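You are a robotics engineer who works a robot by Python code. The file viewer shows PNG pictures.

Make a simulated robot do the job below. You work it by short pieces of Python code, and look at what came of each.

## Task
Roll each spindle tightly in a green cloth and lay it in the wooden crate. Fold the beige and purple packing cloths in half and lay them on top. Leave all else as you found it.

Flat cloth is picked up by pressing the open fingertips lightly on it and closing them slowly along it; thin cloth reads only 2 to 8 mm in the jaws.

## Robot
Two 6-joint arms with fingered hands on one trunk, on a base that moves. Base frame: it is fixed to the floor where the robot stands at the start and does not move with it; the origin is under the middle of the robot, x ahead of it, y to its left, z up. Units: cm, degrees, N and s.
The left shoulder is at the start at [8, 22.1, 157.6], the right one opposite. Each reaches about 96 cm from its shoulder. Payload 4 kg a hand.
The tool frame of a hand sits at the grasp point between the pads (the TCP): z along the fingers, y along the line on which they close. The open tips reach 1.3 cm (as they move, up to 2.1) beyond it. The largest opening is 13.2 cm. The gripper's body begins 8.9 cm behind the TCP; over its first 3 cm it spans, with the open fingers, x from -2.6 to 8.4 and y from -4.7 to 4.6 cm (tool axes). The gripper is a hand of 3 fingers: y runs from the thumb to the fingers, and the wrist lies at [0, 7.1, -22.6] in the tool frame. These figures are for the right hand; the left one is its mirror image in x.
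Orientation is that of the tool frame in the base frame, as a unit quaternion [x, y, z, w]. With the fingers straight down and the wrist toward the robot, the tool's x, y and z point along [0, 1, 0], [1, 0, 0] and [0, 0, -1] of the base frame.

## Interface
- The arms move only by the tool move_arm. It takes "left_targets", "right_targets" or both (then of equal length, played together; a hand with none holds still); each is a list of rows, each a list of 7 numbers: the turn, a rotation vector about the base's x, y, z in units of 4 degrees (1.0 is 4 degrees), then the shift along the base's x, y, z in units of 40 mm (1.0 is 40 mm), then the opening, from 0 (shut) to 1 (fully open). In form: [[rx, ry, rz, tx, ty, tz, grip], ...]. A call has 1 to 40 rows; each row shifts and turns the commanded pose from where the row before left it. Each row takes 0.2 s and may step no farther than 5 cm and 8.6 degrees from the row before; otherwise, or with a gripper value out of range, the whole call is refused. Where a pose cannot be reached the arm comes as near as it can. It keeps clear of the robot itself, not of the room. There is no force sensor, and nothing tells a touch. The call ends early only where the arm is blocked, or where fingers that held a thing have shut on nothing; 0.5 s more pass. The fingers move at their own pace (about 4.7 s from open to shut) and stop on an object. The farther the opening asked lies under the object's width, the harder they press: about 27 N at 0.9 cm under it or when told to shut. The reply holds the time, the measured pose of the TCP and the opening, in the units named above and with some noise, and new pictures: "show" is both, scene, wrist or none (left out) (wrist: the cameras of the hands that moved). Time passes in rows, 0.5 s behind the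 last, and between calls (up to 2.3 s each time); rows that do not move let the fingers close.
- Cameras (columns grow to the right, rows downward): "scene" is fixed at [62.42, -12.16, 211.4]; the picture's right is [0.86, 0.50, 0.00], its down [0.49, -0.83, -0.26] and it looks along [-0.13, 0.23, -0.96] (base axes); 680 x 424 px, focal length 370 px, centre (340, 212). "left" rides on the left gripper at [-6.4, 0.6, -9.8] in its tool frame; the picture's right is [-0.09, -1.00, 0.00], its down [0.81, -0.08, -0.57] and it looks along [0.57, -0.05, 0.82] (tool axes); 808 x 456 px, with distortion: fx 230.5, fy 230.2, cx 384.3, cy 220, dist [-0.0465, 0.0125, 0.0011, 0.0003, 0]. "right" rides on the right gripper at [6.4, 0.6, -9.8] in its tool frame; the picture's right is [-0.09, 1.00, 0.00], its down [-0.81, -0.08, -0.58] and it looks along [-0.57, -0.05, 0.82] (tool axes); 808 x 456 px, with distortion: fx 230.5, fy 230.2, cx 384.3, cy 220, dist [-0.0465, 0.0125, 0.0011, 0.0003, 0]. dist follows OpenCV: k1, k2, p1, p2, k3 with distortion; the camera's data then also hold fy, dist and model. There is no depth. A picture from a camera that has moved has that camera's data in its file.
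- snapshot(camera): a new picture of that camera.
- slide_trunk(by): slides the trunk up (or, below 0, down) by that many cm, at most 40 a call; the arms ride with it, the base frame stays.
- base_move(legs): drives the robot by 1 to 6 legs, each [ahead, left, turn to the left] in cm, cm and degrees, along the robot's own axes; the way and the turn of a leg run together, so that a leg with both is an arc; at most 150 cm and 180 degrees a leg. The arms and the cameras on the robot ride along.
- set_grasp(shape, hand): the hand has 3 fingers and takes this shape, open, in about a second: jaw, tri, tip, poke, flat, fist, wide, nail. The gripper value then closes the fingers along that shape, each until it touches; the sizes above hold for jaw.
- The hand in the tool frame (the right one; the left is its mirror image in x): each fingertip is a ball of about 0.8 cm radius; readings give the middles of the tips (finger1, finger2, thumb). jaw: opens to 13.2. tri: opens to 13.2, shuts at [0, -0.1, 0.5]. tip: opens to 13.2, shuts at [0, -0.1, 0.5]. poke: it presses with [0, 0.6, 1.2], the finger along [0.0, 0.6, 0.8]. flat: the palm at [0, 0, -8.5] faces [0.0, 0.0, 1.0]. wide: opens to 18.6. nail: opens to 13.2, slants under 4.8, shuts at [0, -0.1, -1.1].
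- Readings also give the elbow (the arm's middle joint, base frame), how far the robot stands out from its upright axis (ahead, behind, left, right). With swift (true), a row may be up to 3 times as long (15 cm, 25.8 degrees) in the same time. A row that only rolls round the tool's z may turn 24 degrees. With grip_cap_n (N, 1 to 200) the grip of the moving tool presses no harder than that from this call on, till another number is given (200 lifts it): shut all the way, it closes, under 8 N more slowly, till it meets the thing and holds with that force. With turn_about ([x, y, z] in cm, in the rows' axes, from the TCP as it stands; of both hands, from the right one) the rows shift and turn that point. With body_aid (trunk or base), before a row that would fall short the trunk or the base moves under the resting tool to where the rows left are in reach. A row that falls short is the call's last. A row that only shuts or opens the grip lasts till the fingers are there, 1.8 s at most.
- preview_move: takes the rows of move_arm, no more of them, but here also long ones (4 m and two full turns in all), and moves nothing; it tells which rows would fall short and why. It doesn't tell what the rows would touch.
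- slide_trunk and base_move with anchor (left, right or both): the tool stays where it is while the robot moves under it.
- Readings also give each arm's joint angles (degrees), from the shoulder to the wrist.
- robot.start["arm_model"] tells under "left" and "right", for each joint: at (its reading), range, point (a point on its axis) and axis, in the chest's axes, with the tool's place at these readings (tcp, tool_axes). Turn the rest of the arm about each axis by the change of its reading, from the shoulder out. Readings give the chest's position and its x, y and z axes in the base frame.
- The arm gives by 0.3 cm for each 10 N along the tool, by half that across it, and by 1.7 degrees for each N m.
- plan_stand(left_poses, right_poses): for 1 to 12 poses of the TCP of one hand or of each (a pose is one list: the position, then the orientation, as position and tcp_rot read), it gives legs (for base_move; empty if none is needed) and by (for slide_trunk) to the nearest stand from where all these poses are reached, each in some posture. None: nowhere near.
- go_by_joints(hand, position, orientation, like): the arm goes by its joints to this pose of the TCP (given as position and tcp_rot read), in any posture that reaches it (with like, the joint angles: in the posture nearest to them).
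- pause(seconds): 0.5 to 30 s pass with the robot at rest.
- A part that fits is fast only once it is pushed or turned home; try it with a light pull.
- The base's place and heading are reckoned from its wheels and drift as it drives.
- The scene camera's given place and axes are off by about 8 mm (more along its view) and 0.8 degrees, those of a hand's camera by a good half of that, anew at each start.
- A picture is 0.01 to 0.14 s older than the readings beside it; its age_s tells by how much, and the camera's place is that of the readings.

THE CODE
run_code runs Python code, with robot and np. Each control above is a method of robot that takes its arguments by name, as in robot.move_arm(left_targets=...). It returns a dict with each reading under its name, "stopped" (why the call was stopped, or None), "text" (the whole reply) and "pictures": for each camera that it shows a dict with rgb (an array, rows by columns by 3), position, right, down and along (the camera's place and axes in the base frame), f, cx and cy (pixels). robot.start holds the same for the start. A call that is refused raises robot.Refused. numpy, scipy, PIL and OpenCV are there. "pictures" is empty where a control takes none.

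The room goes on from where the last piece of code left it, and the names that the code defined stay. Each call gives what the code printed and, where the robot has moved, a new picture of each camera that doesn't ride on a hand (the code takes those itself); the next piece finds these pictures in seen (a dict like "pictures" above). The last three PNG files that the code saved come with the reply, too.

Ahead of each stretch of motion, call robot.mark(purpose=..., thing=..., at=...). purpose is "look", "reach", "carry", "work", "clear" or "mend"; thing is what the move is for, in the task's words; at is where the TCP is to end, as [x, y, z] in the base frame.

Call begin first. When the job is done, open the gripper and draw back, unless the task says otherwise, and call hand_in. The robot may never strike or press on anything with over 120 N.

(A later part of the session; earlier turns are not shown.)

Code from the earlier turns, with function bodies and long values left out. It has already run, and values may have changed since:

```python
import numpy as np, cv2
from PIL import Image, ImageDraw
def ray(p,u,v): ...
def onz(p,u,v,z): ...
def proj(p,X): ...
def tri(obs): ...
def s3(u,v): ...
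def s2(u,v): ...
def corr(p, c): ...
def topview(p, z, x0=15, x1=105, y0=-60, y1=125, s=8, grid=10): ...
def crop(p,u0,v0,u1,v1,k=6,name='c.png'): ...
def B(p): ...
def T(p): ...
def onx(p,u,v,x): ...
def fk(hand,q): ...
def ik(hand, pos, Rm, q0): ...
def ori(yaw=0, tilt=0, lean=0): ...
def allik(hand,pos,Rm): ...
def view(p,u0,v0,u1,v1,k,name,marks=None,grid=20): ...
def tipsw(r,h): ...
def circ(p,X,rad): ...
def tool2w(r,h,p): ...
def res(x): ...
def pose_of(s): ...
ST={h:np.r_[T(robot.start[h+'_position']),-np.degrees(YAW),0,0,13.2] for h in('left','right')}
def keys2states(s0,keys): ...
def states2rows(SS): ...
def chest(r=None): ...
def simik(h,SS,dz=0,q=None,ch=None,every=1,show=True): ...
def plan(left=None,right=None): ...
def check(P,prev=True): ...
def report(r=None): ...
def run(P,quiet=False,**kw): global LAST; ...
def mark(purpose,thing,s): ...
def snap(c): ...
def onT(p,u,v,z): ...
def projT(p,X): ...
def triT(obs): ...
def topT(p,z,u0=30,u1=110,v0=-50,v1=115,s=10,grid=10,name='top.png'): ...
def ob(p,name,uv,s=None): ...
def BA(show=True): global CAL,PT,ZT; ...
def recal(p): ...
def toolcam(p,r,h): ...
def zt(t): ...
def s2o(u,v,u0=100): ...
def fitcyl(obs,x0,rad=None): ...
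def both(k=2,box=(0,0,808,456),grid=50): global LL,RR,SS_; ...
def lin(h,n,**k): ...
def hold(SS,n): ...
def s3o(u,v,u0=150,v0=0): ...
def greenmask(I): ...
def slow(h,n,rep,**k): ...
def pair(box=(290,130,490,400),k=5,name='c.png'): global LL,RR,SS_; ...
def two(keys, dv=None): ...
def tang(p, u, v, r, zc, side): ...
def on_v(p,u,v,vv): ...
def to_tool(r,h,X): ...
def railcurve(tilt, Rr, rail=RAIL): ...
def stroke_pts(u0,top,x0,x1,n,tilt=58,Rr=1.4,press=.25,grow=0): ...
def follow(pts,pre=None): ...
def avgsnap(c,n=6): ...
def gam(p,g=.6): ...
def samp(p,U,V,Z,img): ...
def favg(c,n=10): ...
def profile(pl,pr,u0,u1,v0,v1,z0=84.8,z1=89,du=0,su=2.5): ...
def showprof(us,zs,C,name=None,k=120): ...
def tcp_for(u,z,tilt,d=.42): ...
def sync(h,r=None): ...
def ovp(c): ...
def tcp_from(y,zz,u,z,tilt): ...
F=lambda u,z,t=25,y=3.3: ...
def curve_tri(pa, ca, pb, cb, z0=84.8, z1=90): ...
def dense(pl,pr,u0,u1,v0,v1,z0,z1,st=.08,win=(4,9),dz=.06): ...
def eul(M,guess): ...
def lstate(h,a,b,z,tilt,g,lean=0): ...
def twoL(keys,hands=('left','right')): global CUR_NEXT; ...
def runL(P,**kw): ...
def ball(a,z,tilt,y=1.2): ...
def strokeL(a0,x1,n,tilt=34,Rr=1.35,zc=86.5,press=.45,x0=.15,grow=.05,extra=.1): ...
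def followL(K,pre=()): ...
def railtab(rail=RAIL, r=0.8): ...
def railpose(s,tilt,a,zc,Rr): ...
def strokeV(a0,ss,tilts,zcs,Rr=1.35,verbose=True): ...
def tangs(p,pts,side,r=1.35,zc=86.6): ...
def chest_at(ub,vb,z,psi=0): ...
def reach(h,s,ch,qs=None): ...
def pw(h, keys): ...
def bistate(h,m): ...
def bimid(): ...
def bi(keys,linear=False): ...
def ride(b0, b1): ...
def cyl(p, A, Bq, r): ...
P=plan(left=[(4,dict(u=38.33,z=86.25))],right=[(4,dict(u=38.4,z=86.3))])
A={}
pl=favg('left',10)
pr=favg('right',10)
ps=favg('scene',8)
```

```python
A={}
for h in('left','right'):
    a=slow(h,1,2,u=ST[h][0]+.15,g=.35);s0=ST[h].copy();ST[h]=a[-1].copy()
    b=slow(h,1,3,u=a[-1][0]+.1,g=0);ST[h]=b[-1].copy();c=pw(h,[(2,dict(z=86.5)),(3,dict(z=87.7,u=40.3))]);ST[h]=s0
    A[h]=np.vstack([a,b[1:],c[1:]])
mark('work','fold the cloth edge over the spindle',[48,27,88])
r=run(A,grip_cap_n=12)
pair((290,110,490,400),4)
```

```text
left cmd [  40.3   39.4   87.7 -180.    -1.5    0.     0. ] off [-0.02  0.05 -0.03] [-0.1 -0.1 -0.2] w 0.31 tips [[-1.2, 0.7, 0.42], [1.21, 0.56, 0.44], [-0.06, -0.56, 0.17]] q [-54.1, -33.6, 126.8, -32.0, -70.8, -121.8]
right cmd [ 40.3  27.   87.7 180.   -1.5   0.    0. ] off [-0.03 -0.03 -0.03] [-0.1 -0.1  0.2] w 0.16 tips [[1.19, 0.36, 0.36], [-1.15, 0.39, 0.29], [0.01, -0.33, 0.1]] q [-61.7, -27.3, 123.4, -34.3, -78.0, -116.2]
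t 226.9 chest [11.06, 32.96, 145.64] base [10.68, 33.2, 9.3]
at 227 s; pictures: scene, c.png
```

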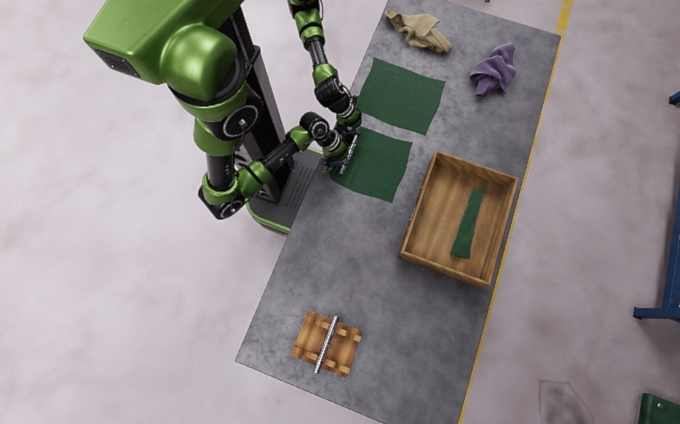

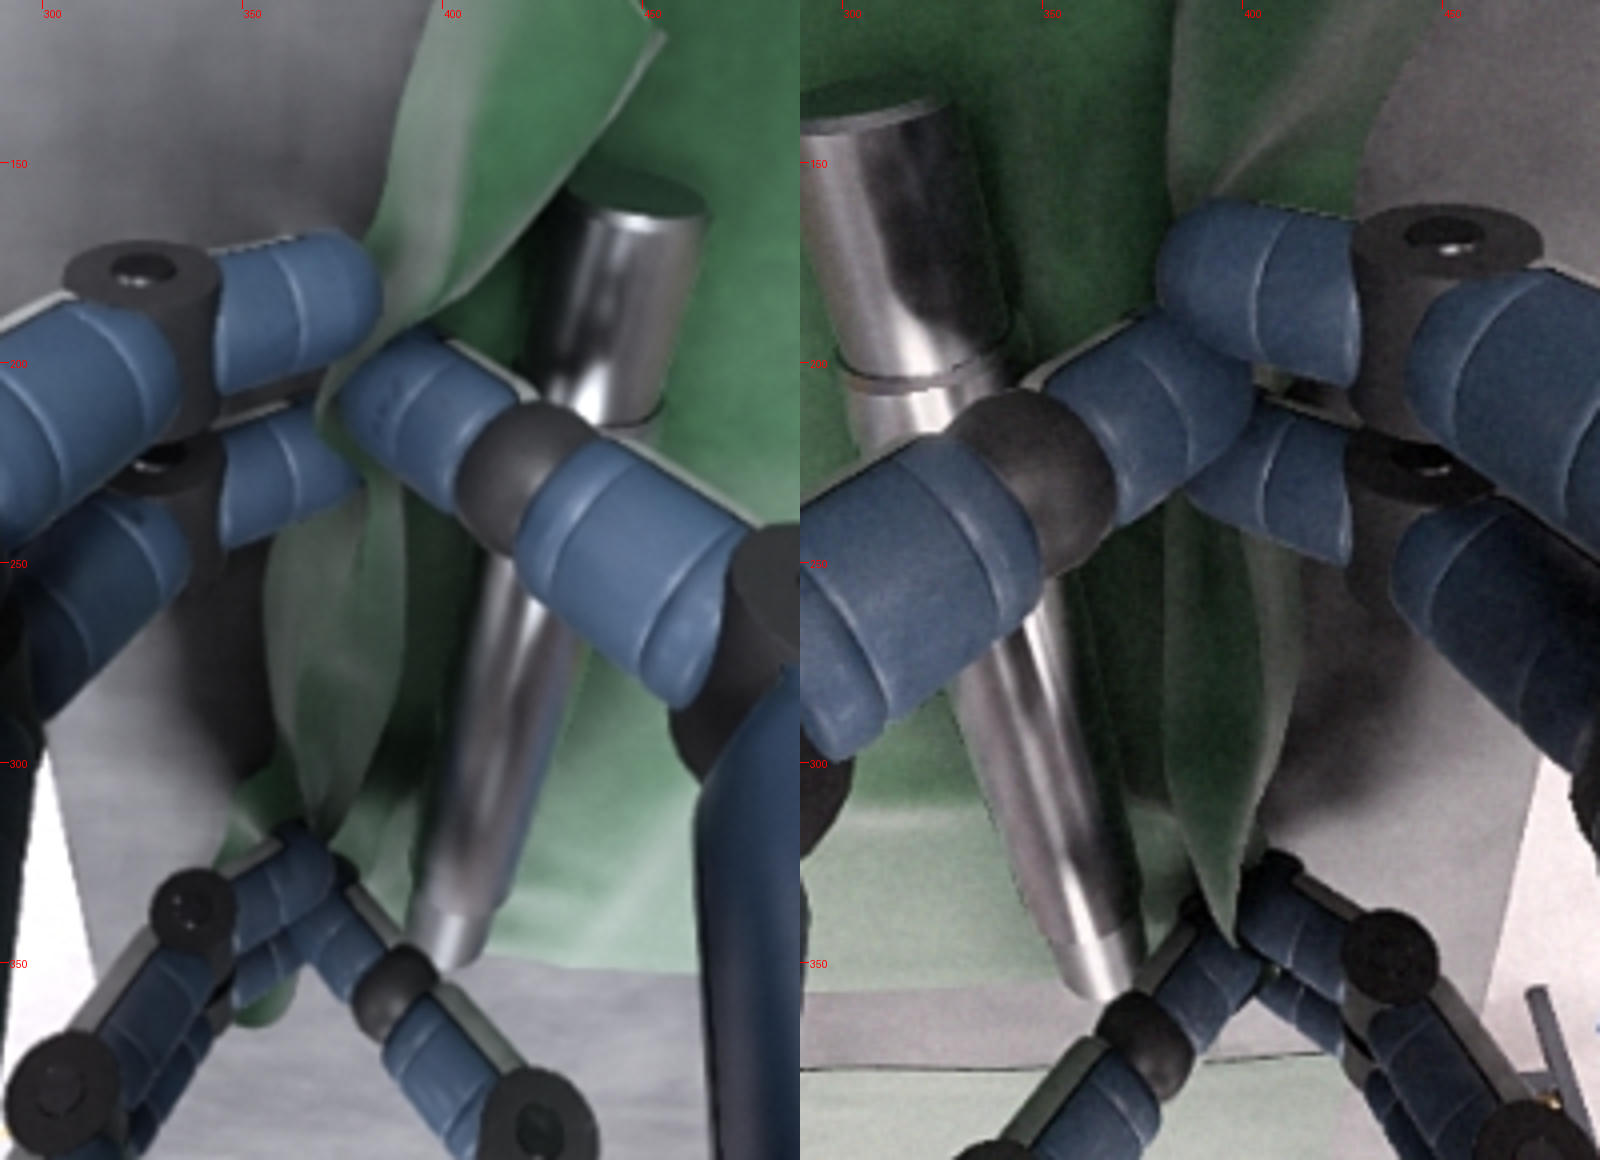

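```python
pl=favg('left',10);pr=favg('right',10)
view(gam(pr,.55),260,0,540,380,3,'r.png',grid=20)
view(gam(pl,.55),310,250,430,400,8,'l.png',grid=20)
view(gam(pl,.65),260,0,540,380,3,'c.png',grid=20)
```

```text
at 227 s; pictures: r.png, l.png, c.png
```

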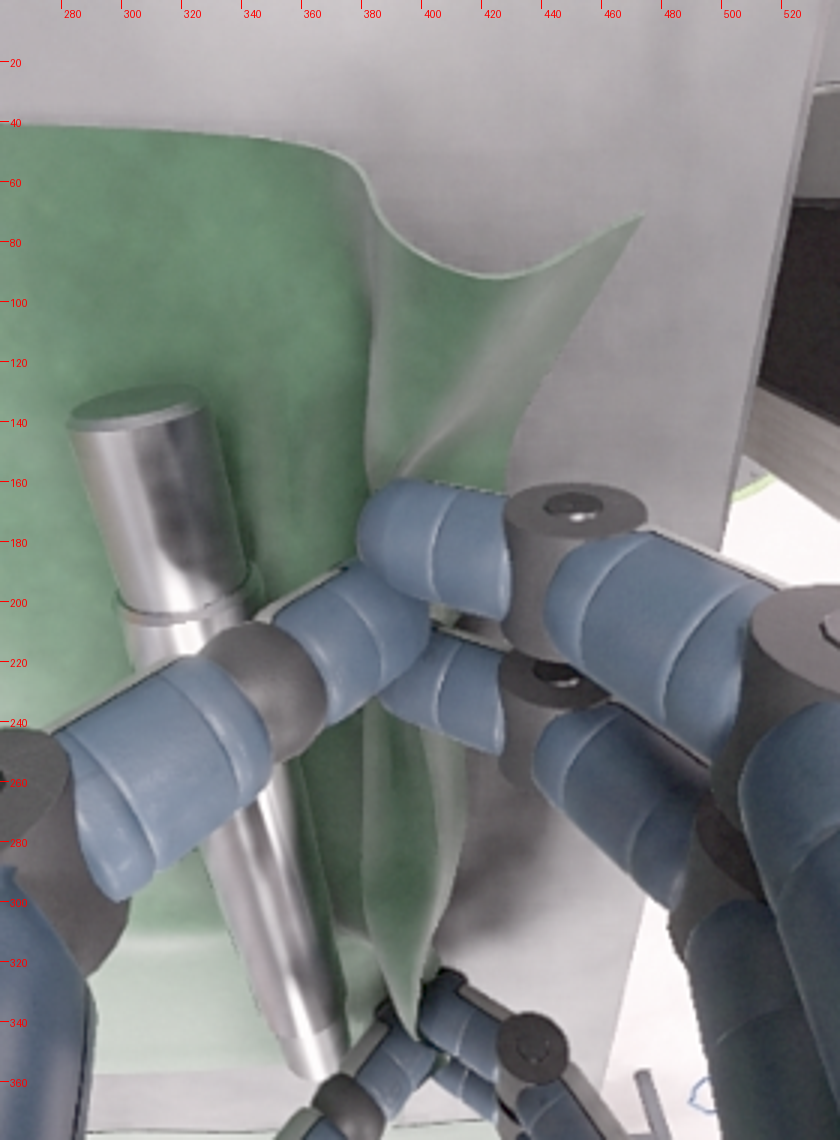

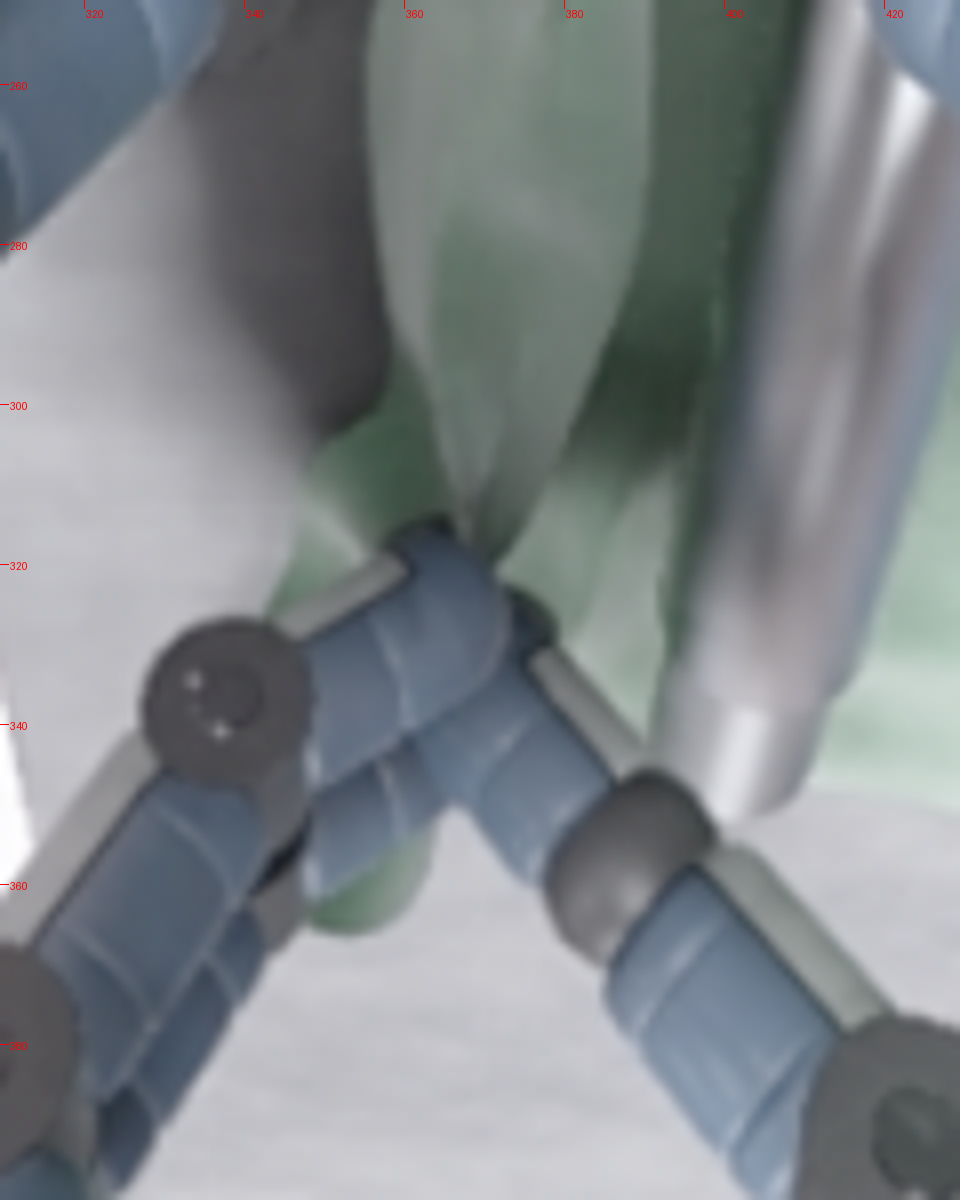

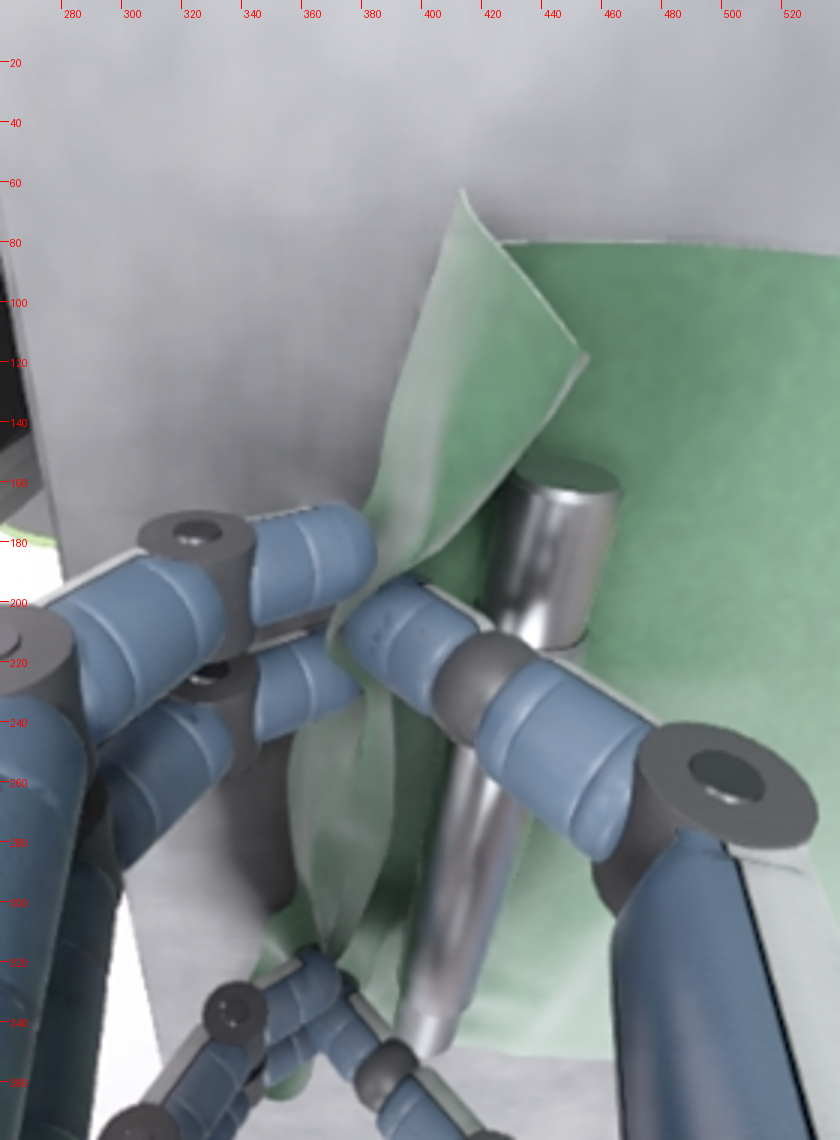

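```python
a=topT(gam(pl,.55),85.6,34,47,19,36,55,1,None);b=topT(gam(pr,.55),85.6,34,47,19,36,55,1,None)
I=Image.new('RGB',(a.width*2,a.height));I.paste(a,(0,0));I.paste(b,(a.width,0));I.save('c.png')
print(T(pl['position']),T(pr['position']))
ps=favg('scene',8);topT(gam(ps,.6),85.6,32,52,16,48,35,2,'top.png')
```

```text
[40.21493809 45.44421505 97.2583758 ] [40.49977899 21.77153888 96.10005645]
at 227 s; pictures: c.png, top.png
```

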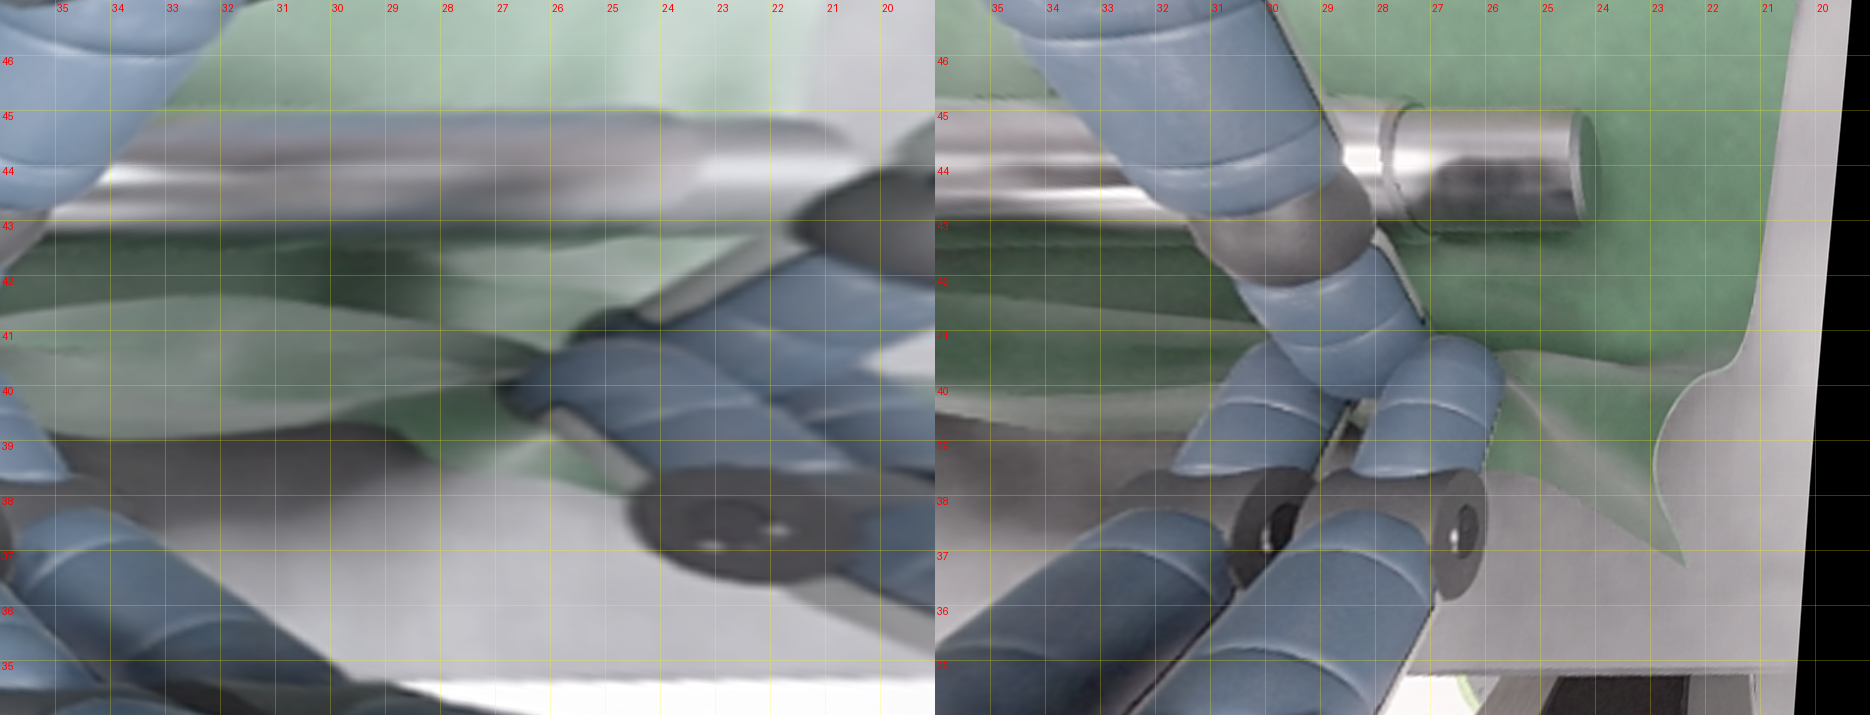

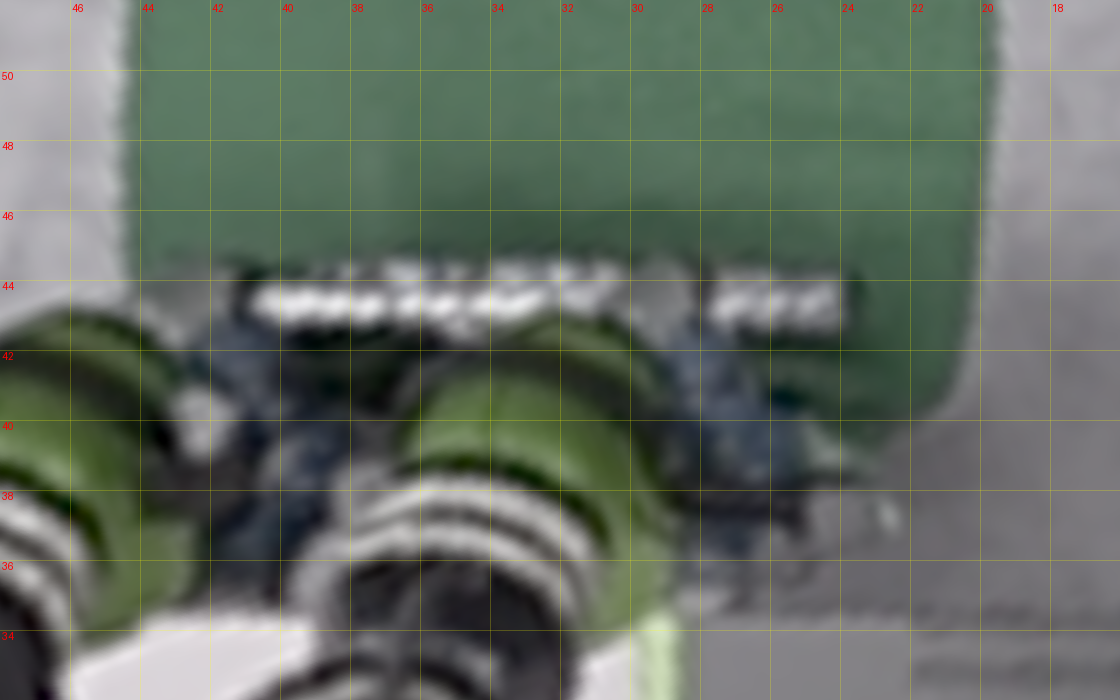

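```python
print(triT([(pl,353,366),(pr,425,92)]))
pr0=pr;pl0=pl
P=plan(left=[(3,dict(u=40.9,z=88.5))],right=[(3,dict(u=40.9,z=88.5))])
r=run(P)
pl=favg('left',8);pr=favg('right',8)
a=view(gam(pr0,.55),260,0,540,380,3,None,grid=20);b=view(gam(pr,.55),260,0,540,380,3,None,grid=20)
I=Image.new('RGB',(a.width*2,a.height));I.paste(a,(0,0));I.paste(b,(a.width,0));I.save('r.png')
a=view(gam(pl0,.55),310,250,430,400,7,None,grid=20);b=view(gam(pl,.55),310,250,430,400,7,None,grid=20)
I=Image.new('RGB',(a.width*2,a.height));I.paste(a,(0,0));I.paste(b,(a.width,0));I.save('l.png')
```

```text
(array([39.18, 22.64, 88.18]), [0.1, 0.1])
left cmd [  40.9   39.4   88.5 -180.    -1.5    0.     0. ] off [-0.    0.06 -0.03] [-0.1 -0.1 -0.2] w 0.31 tips [[-1.2, 0.7, 0.42], [1.21, 0.56, 0.44], [-0.06, -0.56, 0.17]] q [-52.4, -33.1, 127.9, -31.1, -71.3, -124.3]
right cmd [ 40.9  27.   88.5 180.   -1.5   0.    0. ] off [-0.1  -0.07 -0.08] [-0.1 -0.1  0.2] w 0.16 tips [[1.19, 0.36, 0.36], [-1.15, 0.39, 0.29], [0.01, -0.33, 0.1]] q [-60.4, -27.0, 124.4, -33.7, -78.4, -118.2]
t 228.0 chest [11.07, 32.96, 145.64] base [10.68, 33.2, 9.3]
at 228 s; pictures: scene, r.png, l.png
```

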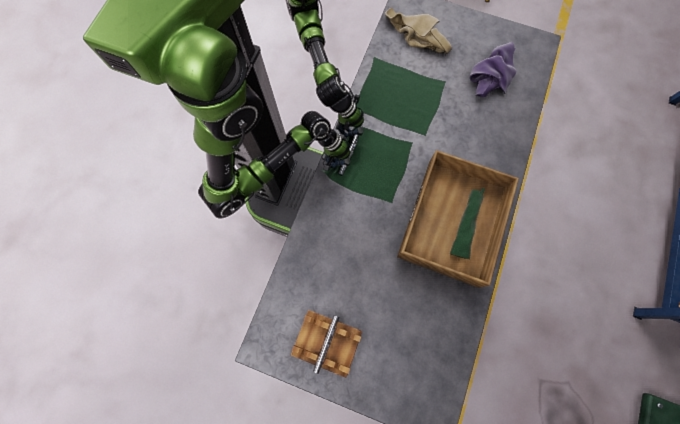

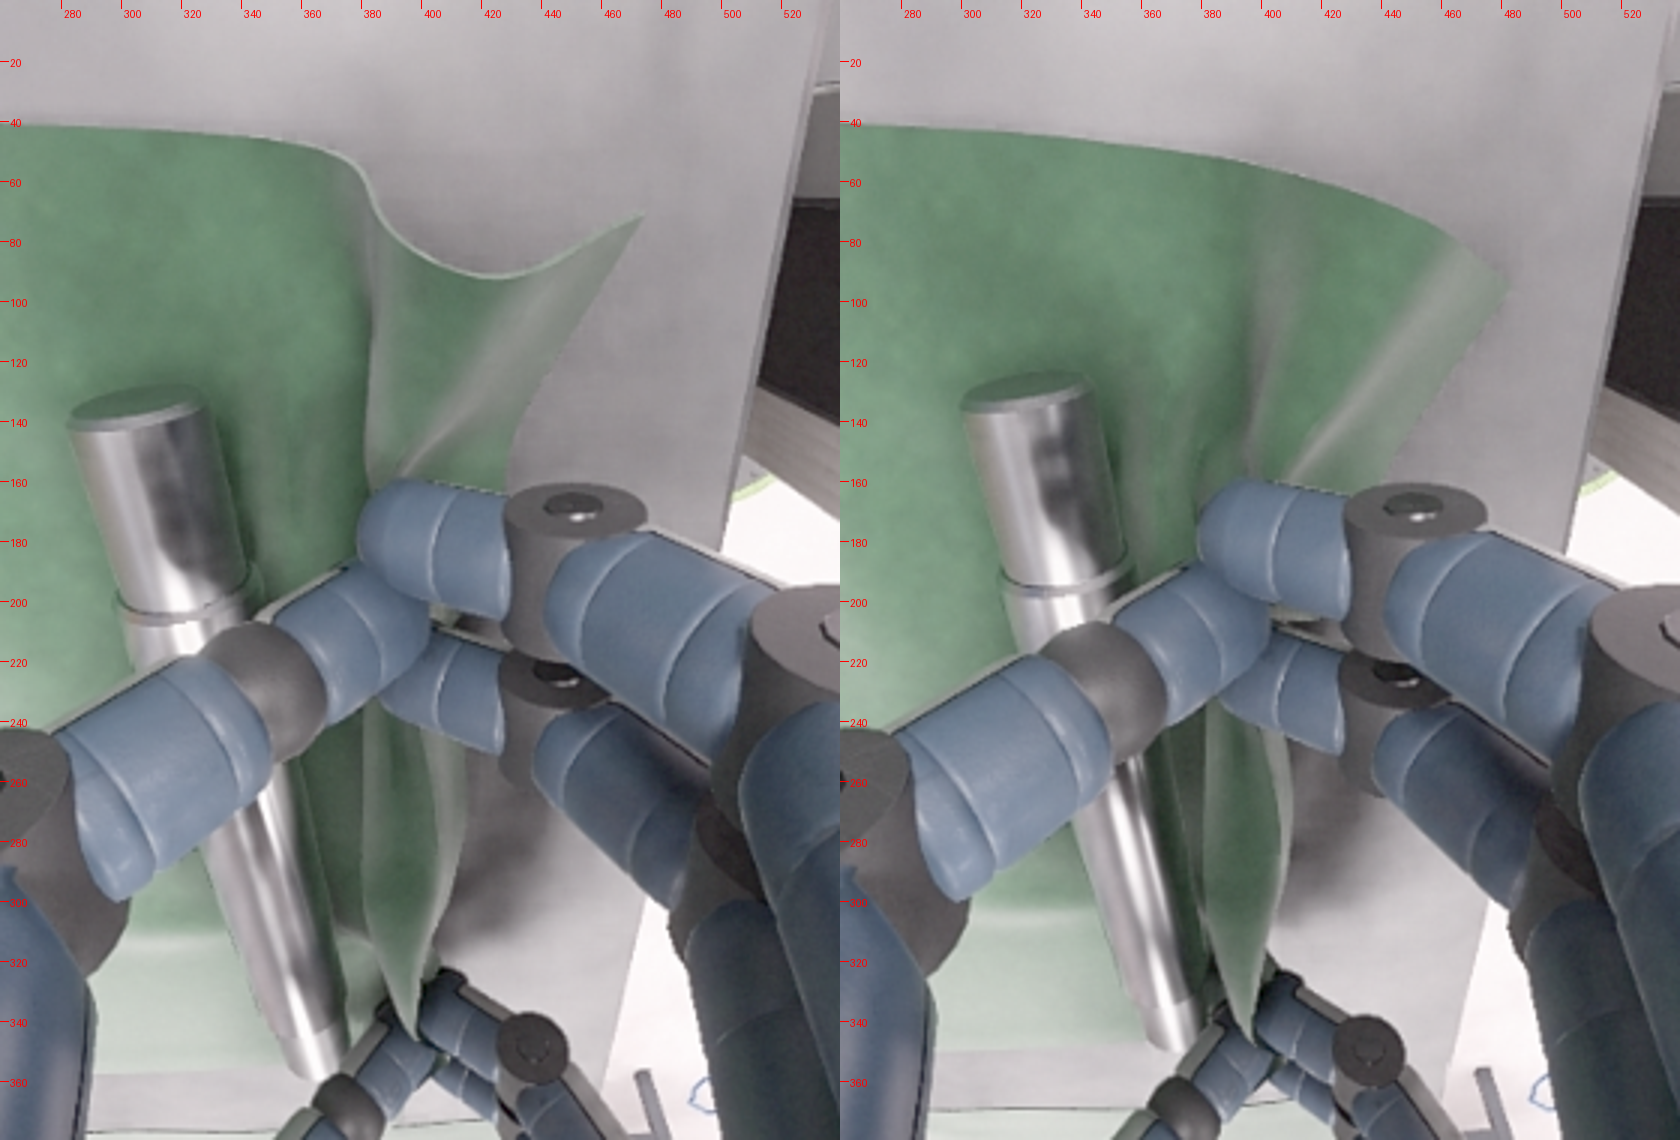

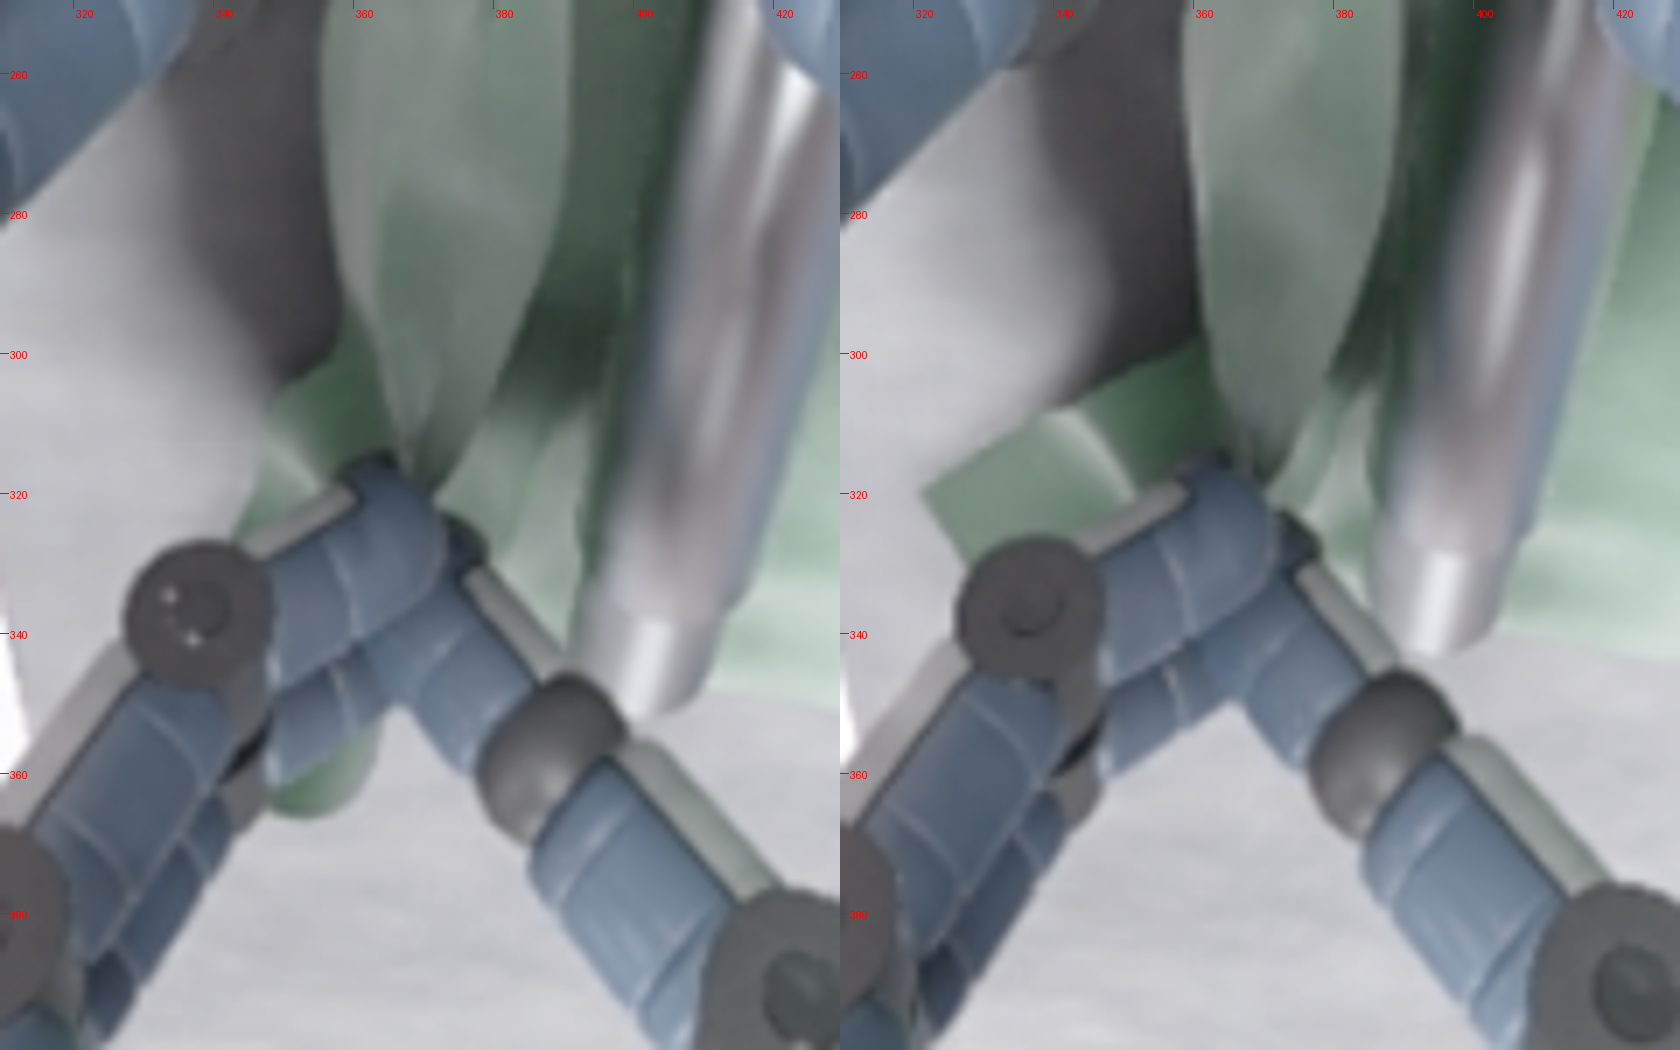

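```python
P=plan(left=[(7,dict(u=39.5,z=87.0))],right=[(7,dict(u=38.6,v=27.6,z=88.9,g=3.4))])
mark('mend','the near edge of the second green cloth',[38.5,27.6,86.2])
r=run(P)
pl=favg('left',10);pr=favg('right',10)
view(gam(pr,.55),260,0,540,380,3,'r.png',grid=20)
view(gam(pl,.55),310,220,440,390,7,'l.png',grid=20)
a=topT(gam(pl,.55),85.6,34,47,19,36,55,1,None);b=topT(gam(pr,.55),85.6,34,47,19,36,55,1,None)
I=Image.new('RGB',(a.width*2,a.height));I.paste(a,(0,0));I.paste(b,(a.width,0));I.save('c.png')
print(T(pl['position']),T(pr['position']))
```

```text
left cmd [  39.5   39.4   87.  -180.    -1.5    0.     0. ] off [-0.03  0.04  0.01] [-0.1 -0.1 -0.2] w 0.31 tips [[-1.2, 0.7, 0.42], [1.21, 0.56, 0.44], [-0.06, -0.56, 0.17]] q [-56.4, -34.3, 126.0, -33.1, -70.8, -118.9]
right cmd [ 38.6  27.6  88.9 180.   -1.5   0.    3.4] off [-0.04 -0.08 -0.01] [-0.1 -0.1  0.2] w 3.39 tips [[1.23, 2.5, 0.48], [-1.21, 2.43, 0.45], [-0.02, -2.62, 0.41]] q [-66.7, -27.7, 125.6, -35.5, -82.4, -113.1]
t 229.8 chest [11.07, 32.96, 145.64] base [10.68, 33.2, 9.3]
[39.41277756 45.4274261  96.60842466] [38.77643087 22.33375814 97.31061843]
at 230 s; pictures: scene, r.png, l.png, c.png
```

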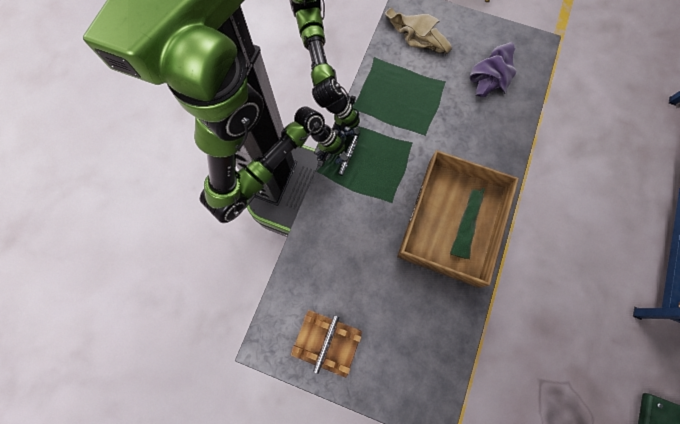

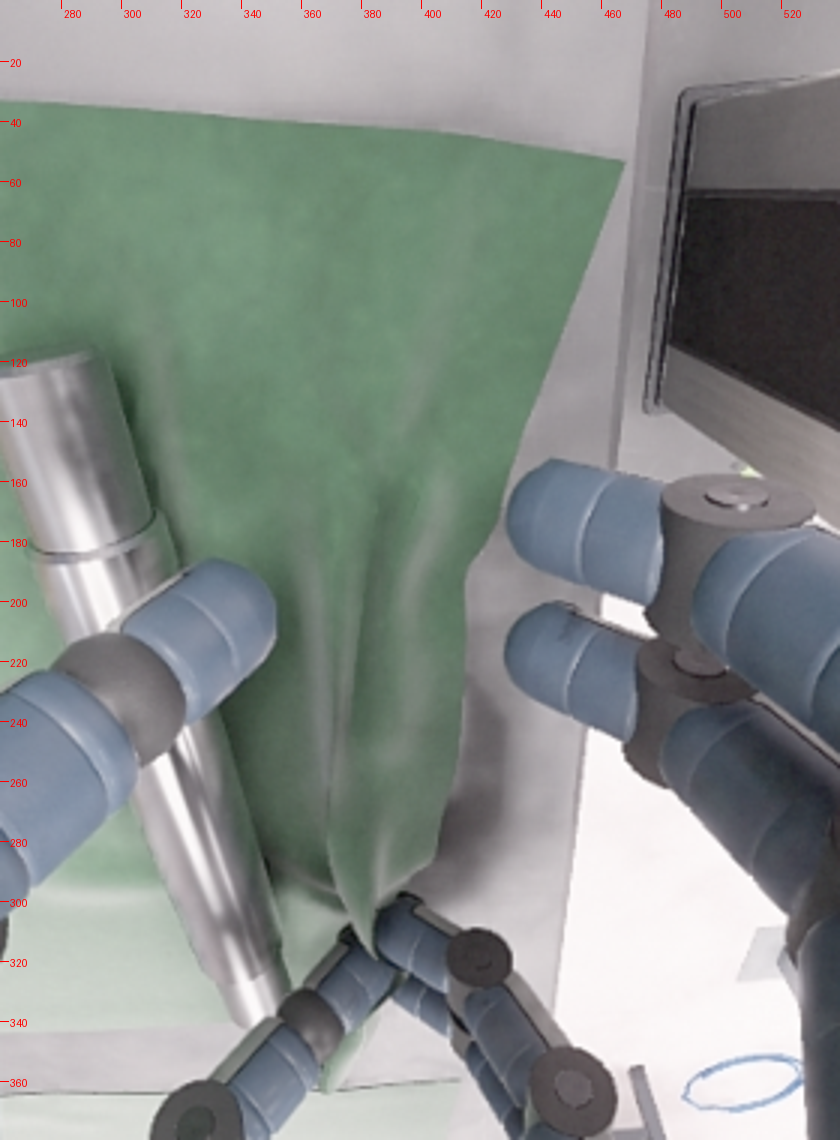

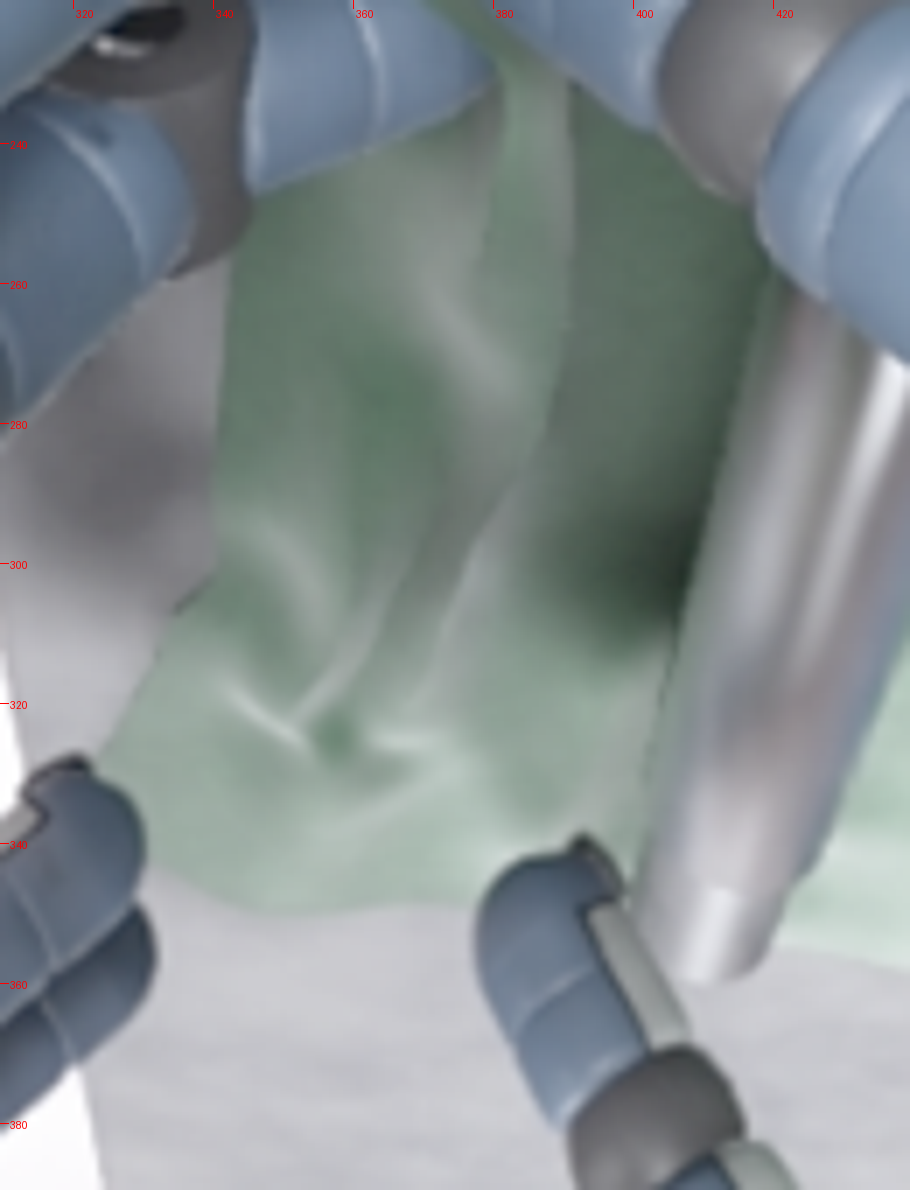

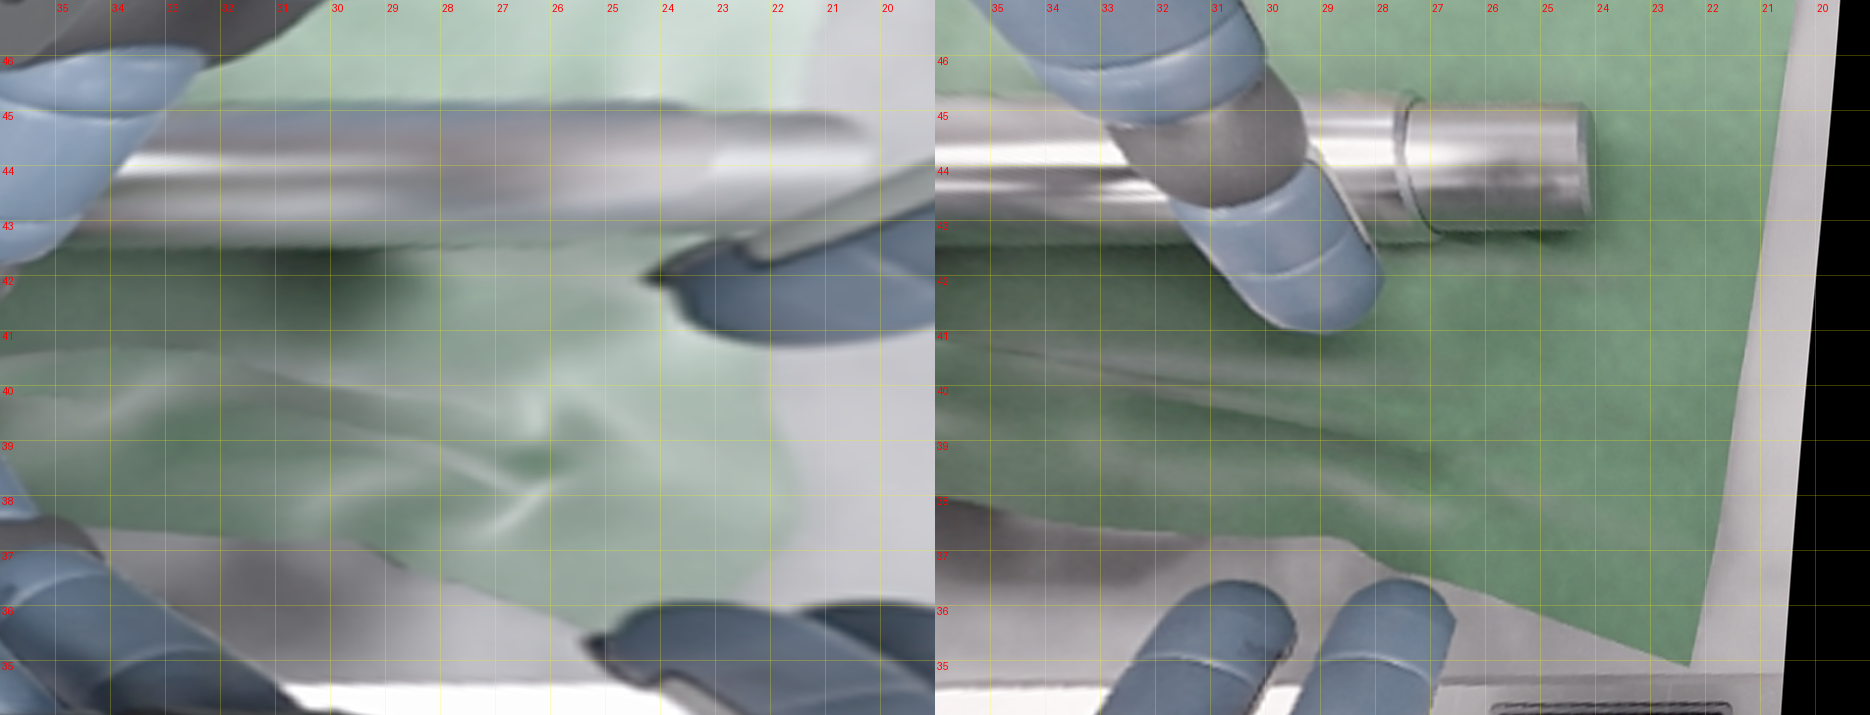

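```python
a=plan(right=[(4,dict(u=39.05,v=28.85,z=87.8,g=1.9,tilt=-1)),(4,dict(z=86.15))])['right']
s0=ST['right'].copy();ST['right']=a[-1].copy()
b=slow('right',3,2,u=39.5,z=86.08,g=.8);ST['right']=s0
r=run({'right':np.vstack([a,a[-1:],b[1:]])})
pair((290,110,490,400),4)
```

```text
left cmd [  39.5   39.4   87.  -180.    -1.5    0.     0. ] off [-0.05  0.03  0.02] [-0.1 -0.1 -0.2] w 0.31 tips [[-1.2, 0.7, 0.42], [1.21, 0.56, 0.44], [-0.06, -0.56, 0.17]] q [-56.4, -34.3, 126.0, -33.1, -70.8, -118.9]
right cmd [ 39.5   28.85  86.08 180.    -1.     0.     0.8 ] off [-0.03 -0.01  0.23] [ 0.2 -0.1  0.2] w 0.82 tips [[1.21, 0.81, 0.44], [-1.13, 0.79, 0.44], [0.01, -0.97, 0.26]] q [-66.2, -25.4, 119.8, -36.1, -78.8, -111.3]
t 233.9 chest [11.03, 32.96, 145.64] base [10.68, 33.2, 9.3]
at 234 s; pictures: scene, c.png
```

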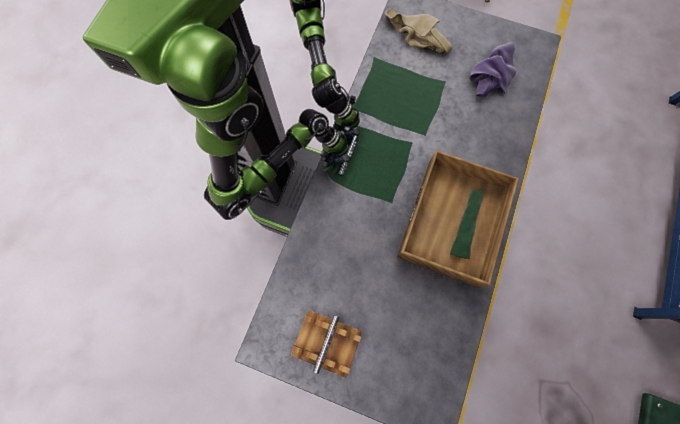

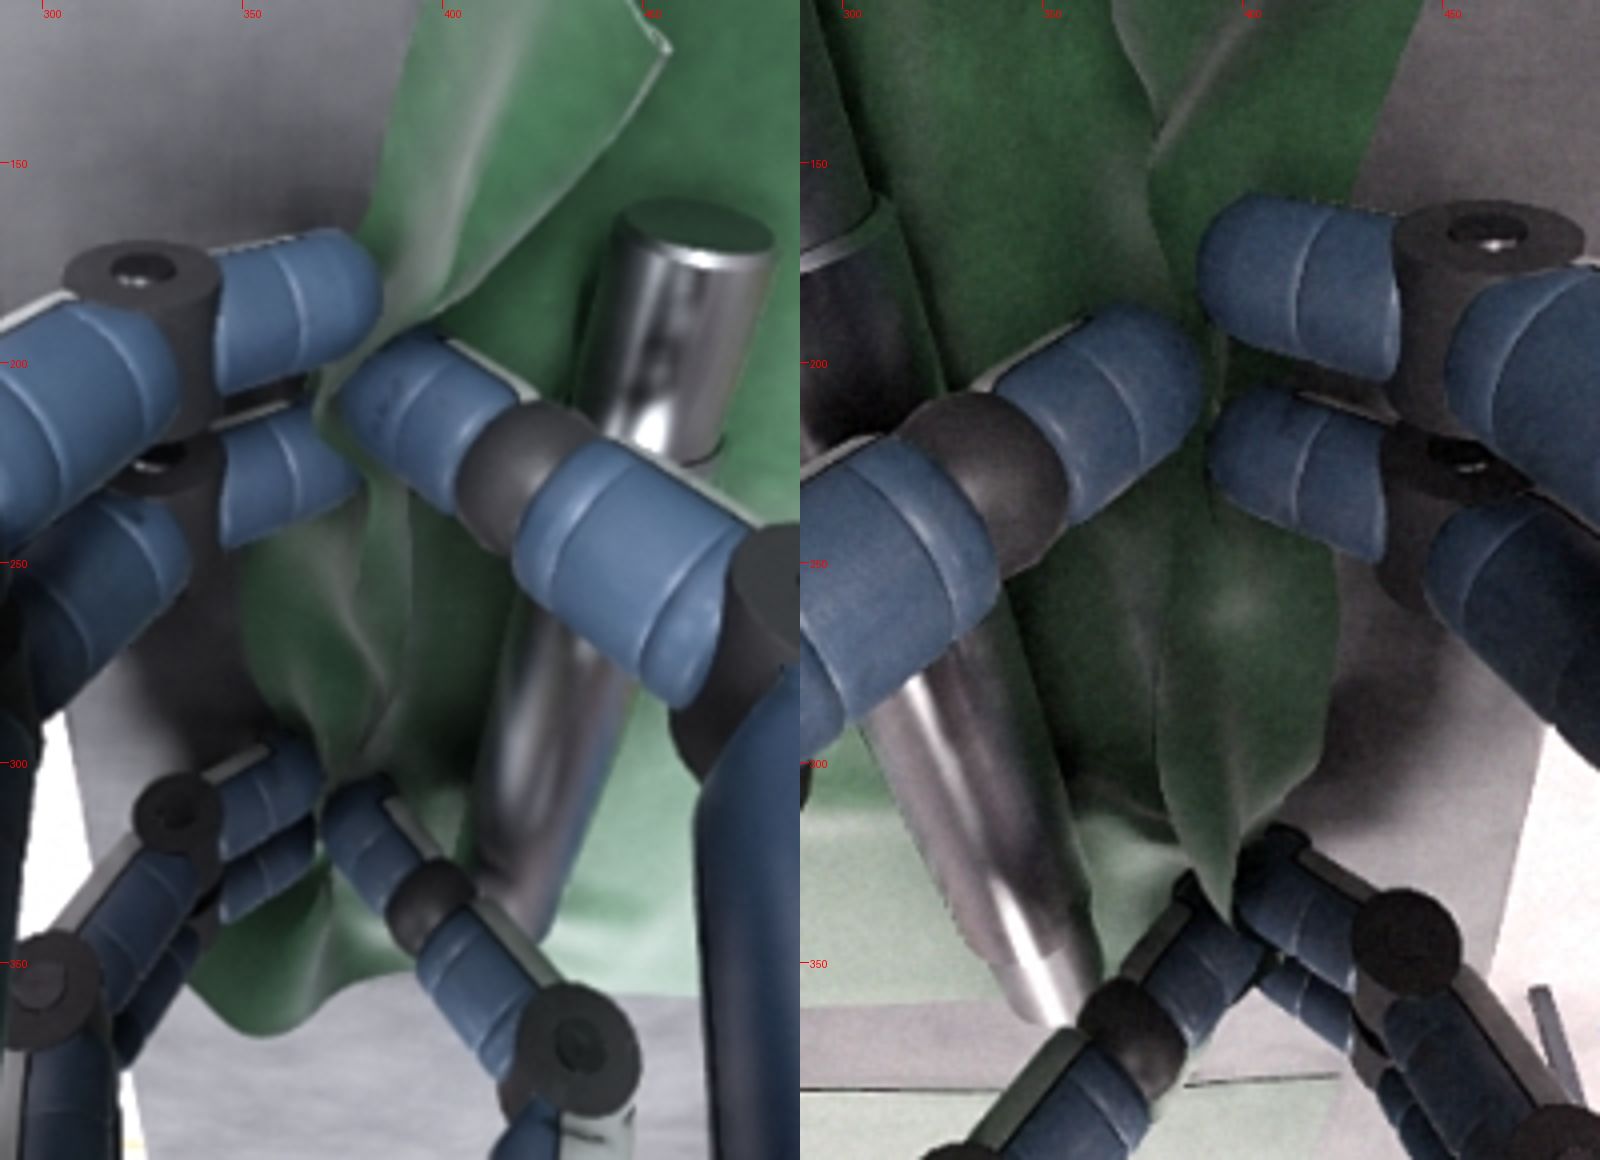

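```python
pl=favg('left',10);pr=favg('right',10);pr0=pr;pl0=pl
h='right';a=slow(h,1,2,u=ST[h][0]+.1,g=.35);s0=ST[h].copy();ST[h]=a[-1].copy()
b=slow(h,1,3,u=a[-1][0]+.1,g=0);ST[h]=b[-1].copy();c=pw(h,[(2,dict(z=86.5)),(3,dict(z=87.9,u=40.3))]);ST[h]=s0
A={'right':np.vstack([a,b[1:],c[1:]]),'left':pw('left',[(7,{}),(3,dict(z=87.9,u=40.3))])}
mark('work','fold the cloth edge over the spindle',[48,28.8,88])
r=run(A,grip_cap_n=12)
pl=favg('left',8);pr=favg('right',8)
a=view(gam(pr0,.55),280,0,520,380,3,None,grid=20);b=view(gam(pr,.55),280,0,520,380,3,None,grid=20)
I=Image.new('RGB',(a.width*2,a.height));I.paste(a,(0,0));I.paste(b,(a.width,0));I.save('r.png')
a=view(gam(pl0,.55),310,250,430,400,7,None,grid=20);b=view(gam(pl,.55),310,250,430,400,7,None,grid=20)
I=Image.new('RGB',(a.width*2,a.height));I.paste(a,(0,0));I.paste(b,(a.width,0));I.save('l.png')
```

```text
left cmd [  40.3   39.4   87.9 -180.    -1.5    0.     0. ] off [-0.05  0.1   0.04] [-0.1 -0.1 -0.1] w 0.31 tips [[-1.2, 0.7, 0.42], [1.21, 0.56, 0.44], [-0.06, -0.56, 0.17]] q [-54.1, -33.8, 127.3, -32.0, -71.1, -122.0]
right cmd [ 40.3   28.85  87.9  180.    -1.     0.     0.  ] off [-0.07 -0.07 -0.07] [0.  0.1 0.2] w 0.2 tips [[1.18, 0.31, 0.27], [-1.25, 0.37, 0.28], [-0.02, -0.32, 0.07]] q [-64.3, -25.0, 122.1, -35.2, -80.1, -114.5]
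t 236.7 chest [11.07, 32.97, 145.64] base [10.68, 33.21, 9.3]
at 237 s; pictures: scene, r.png, l.png
```

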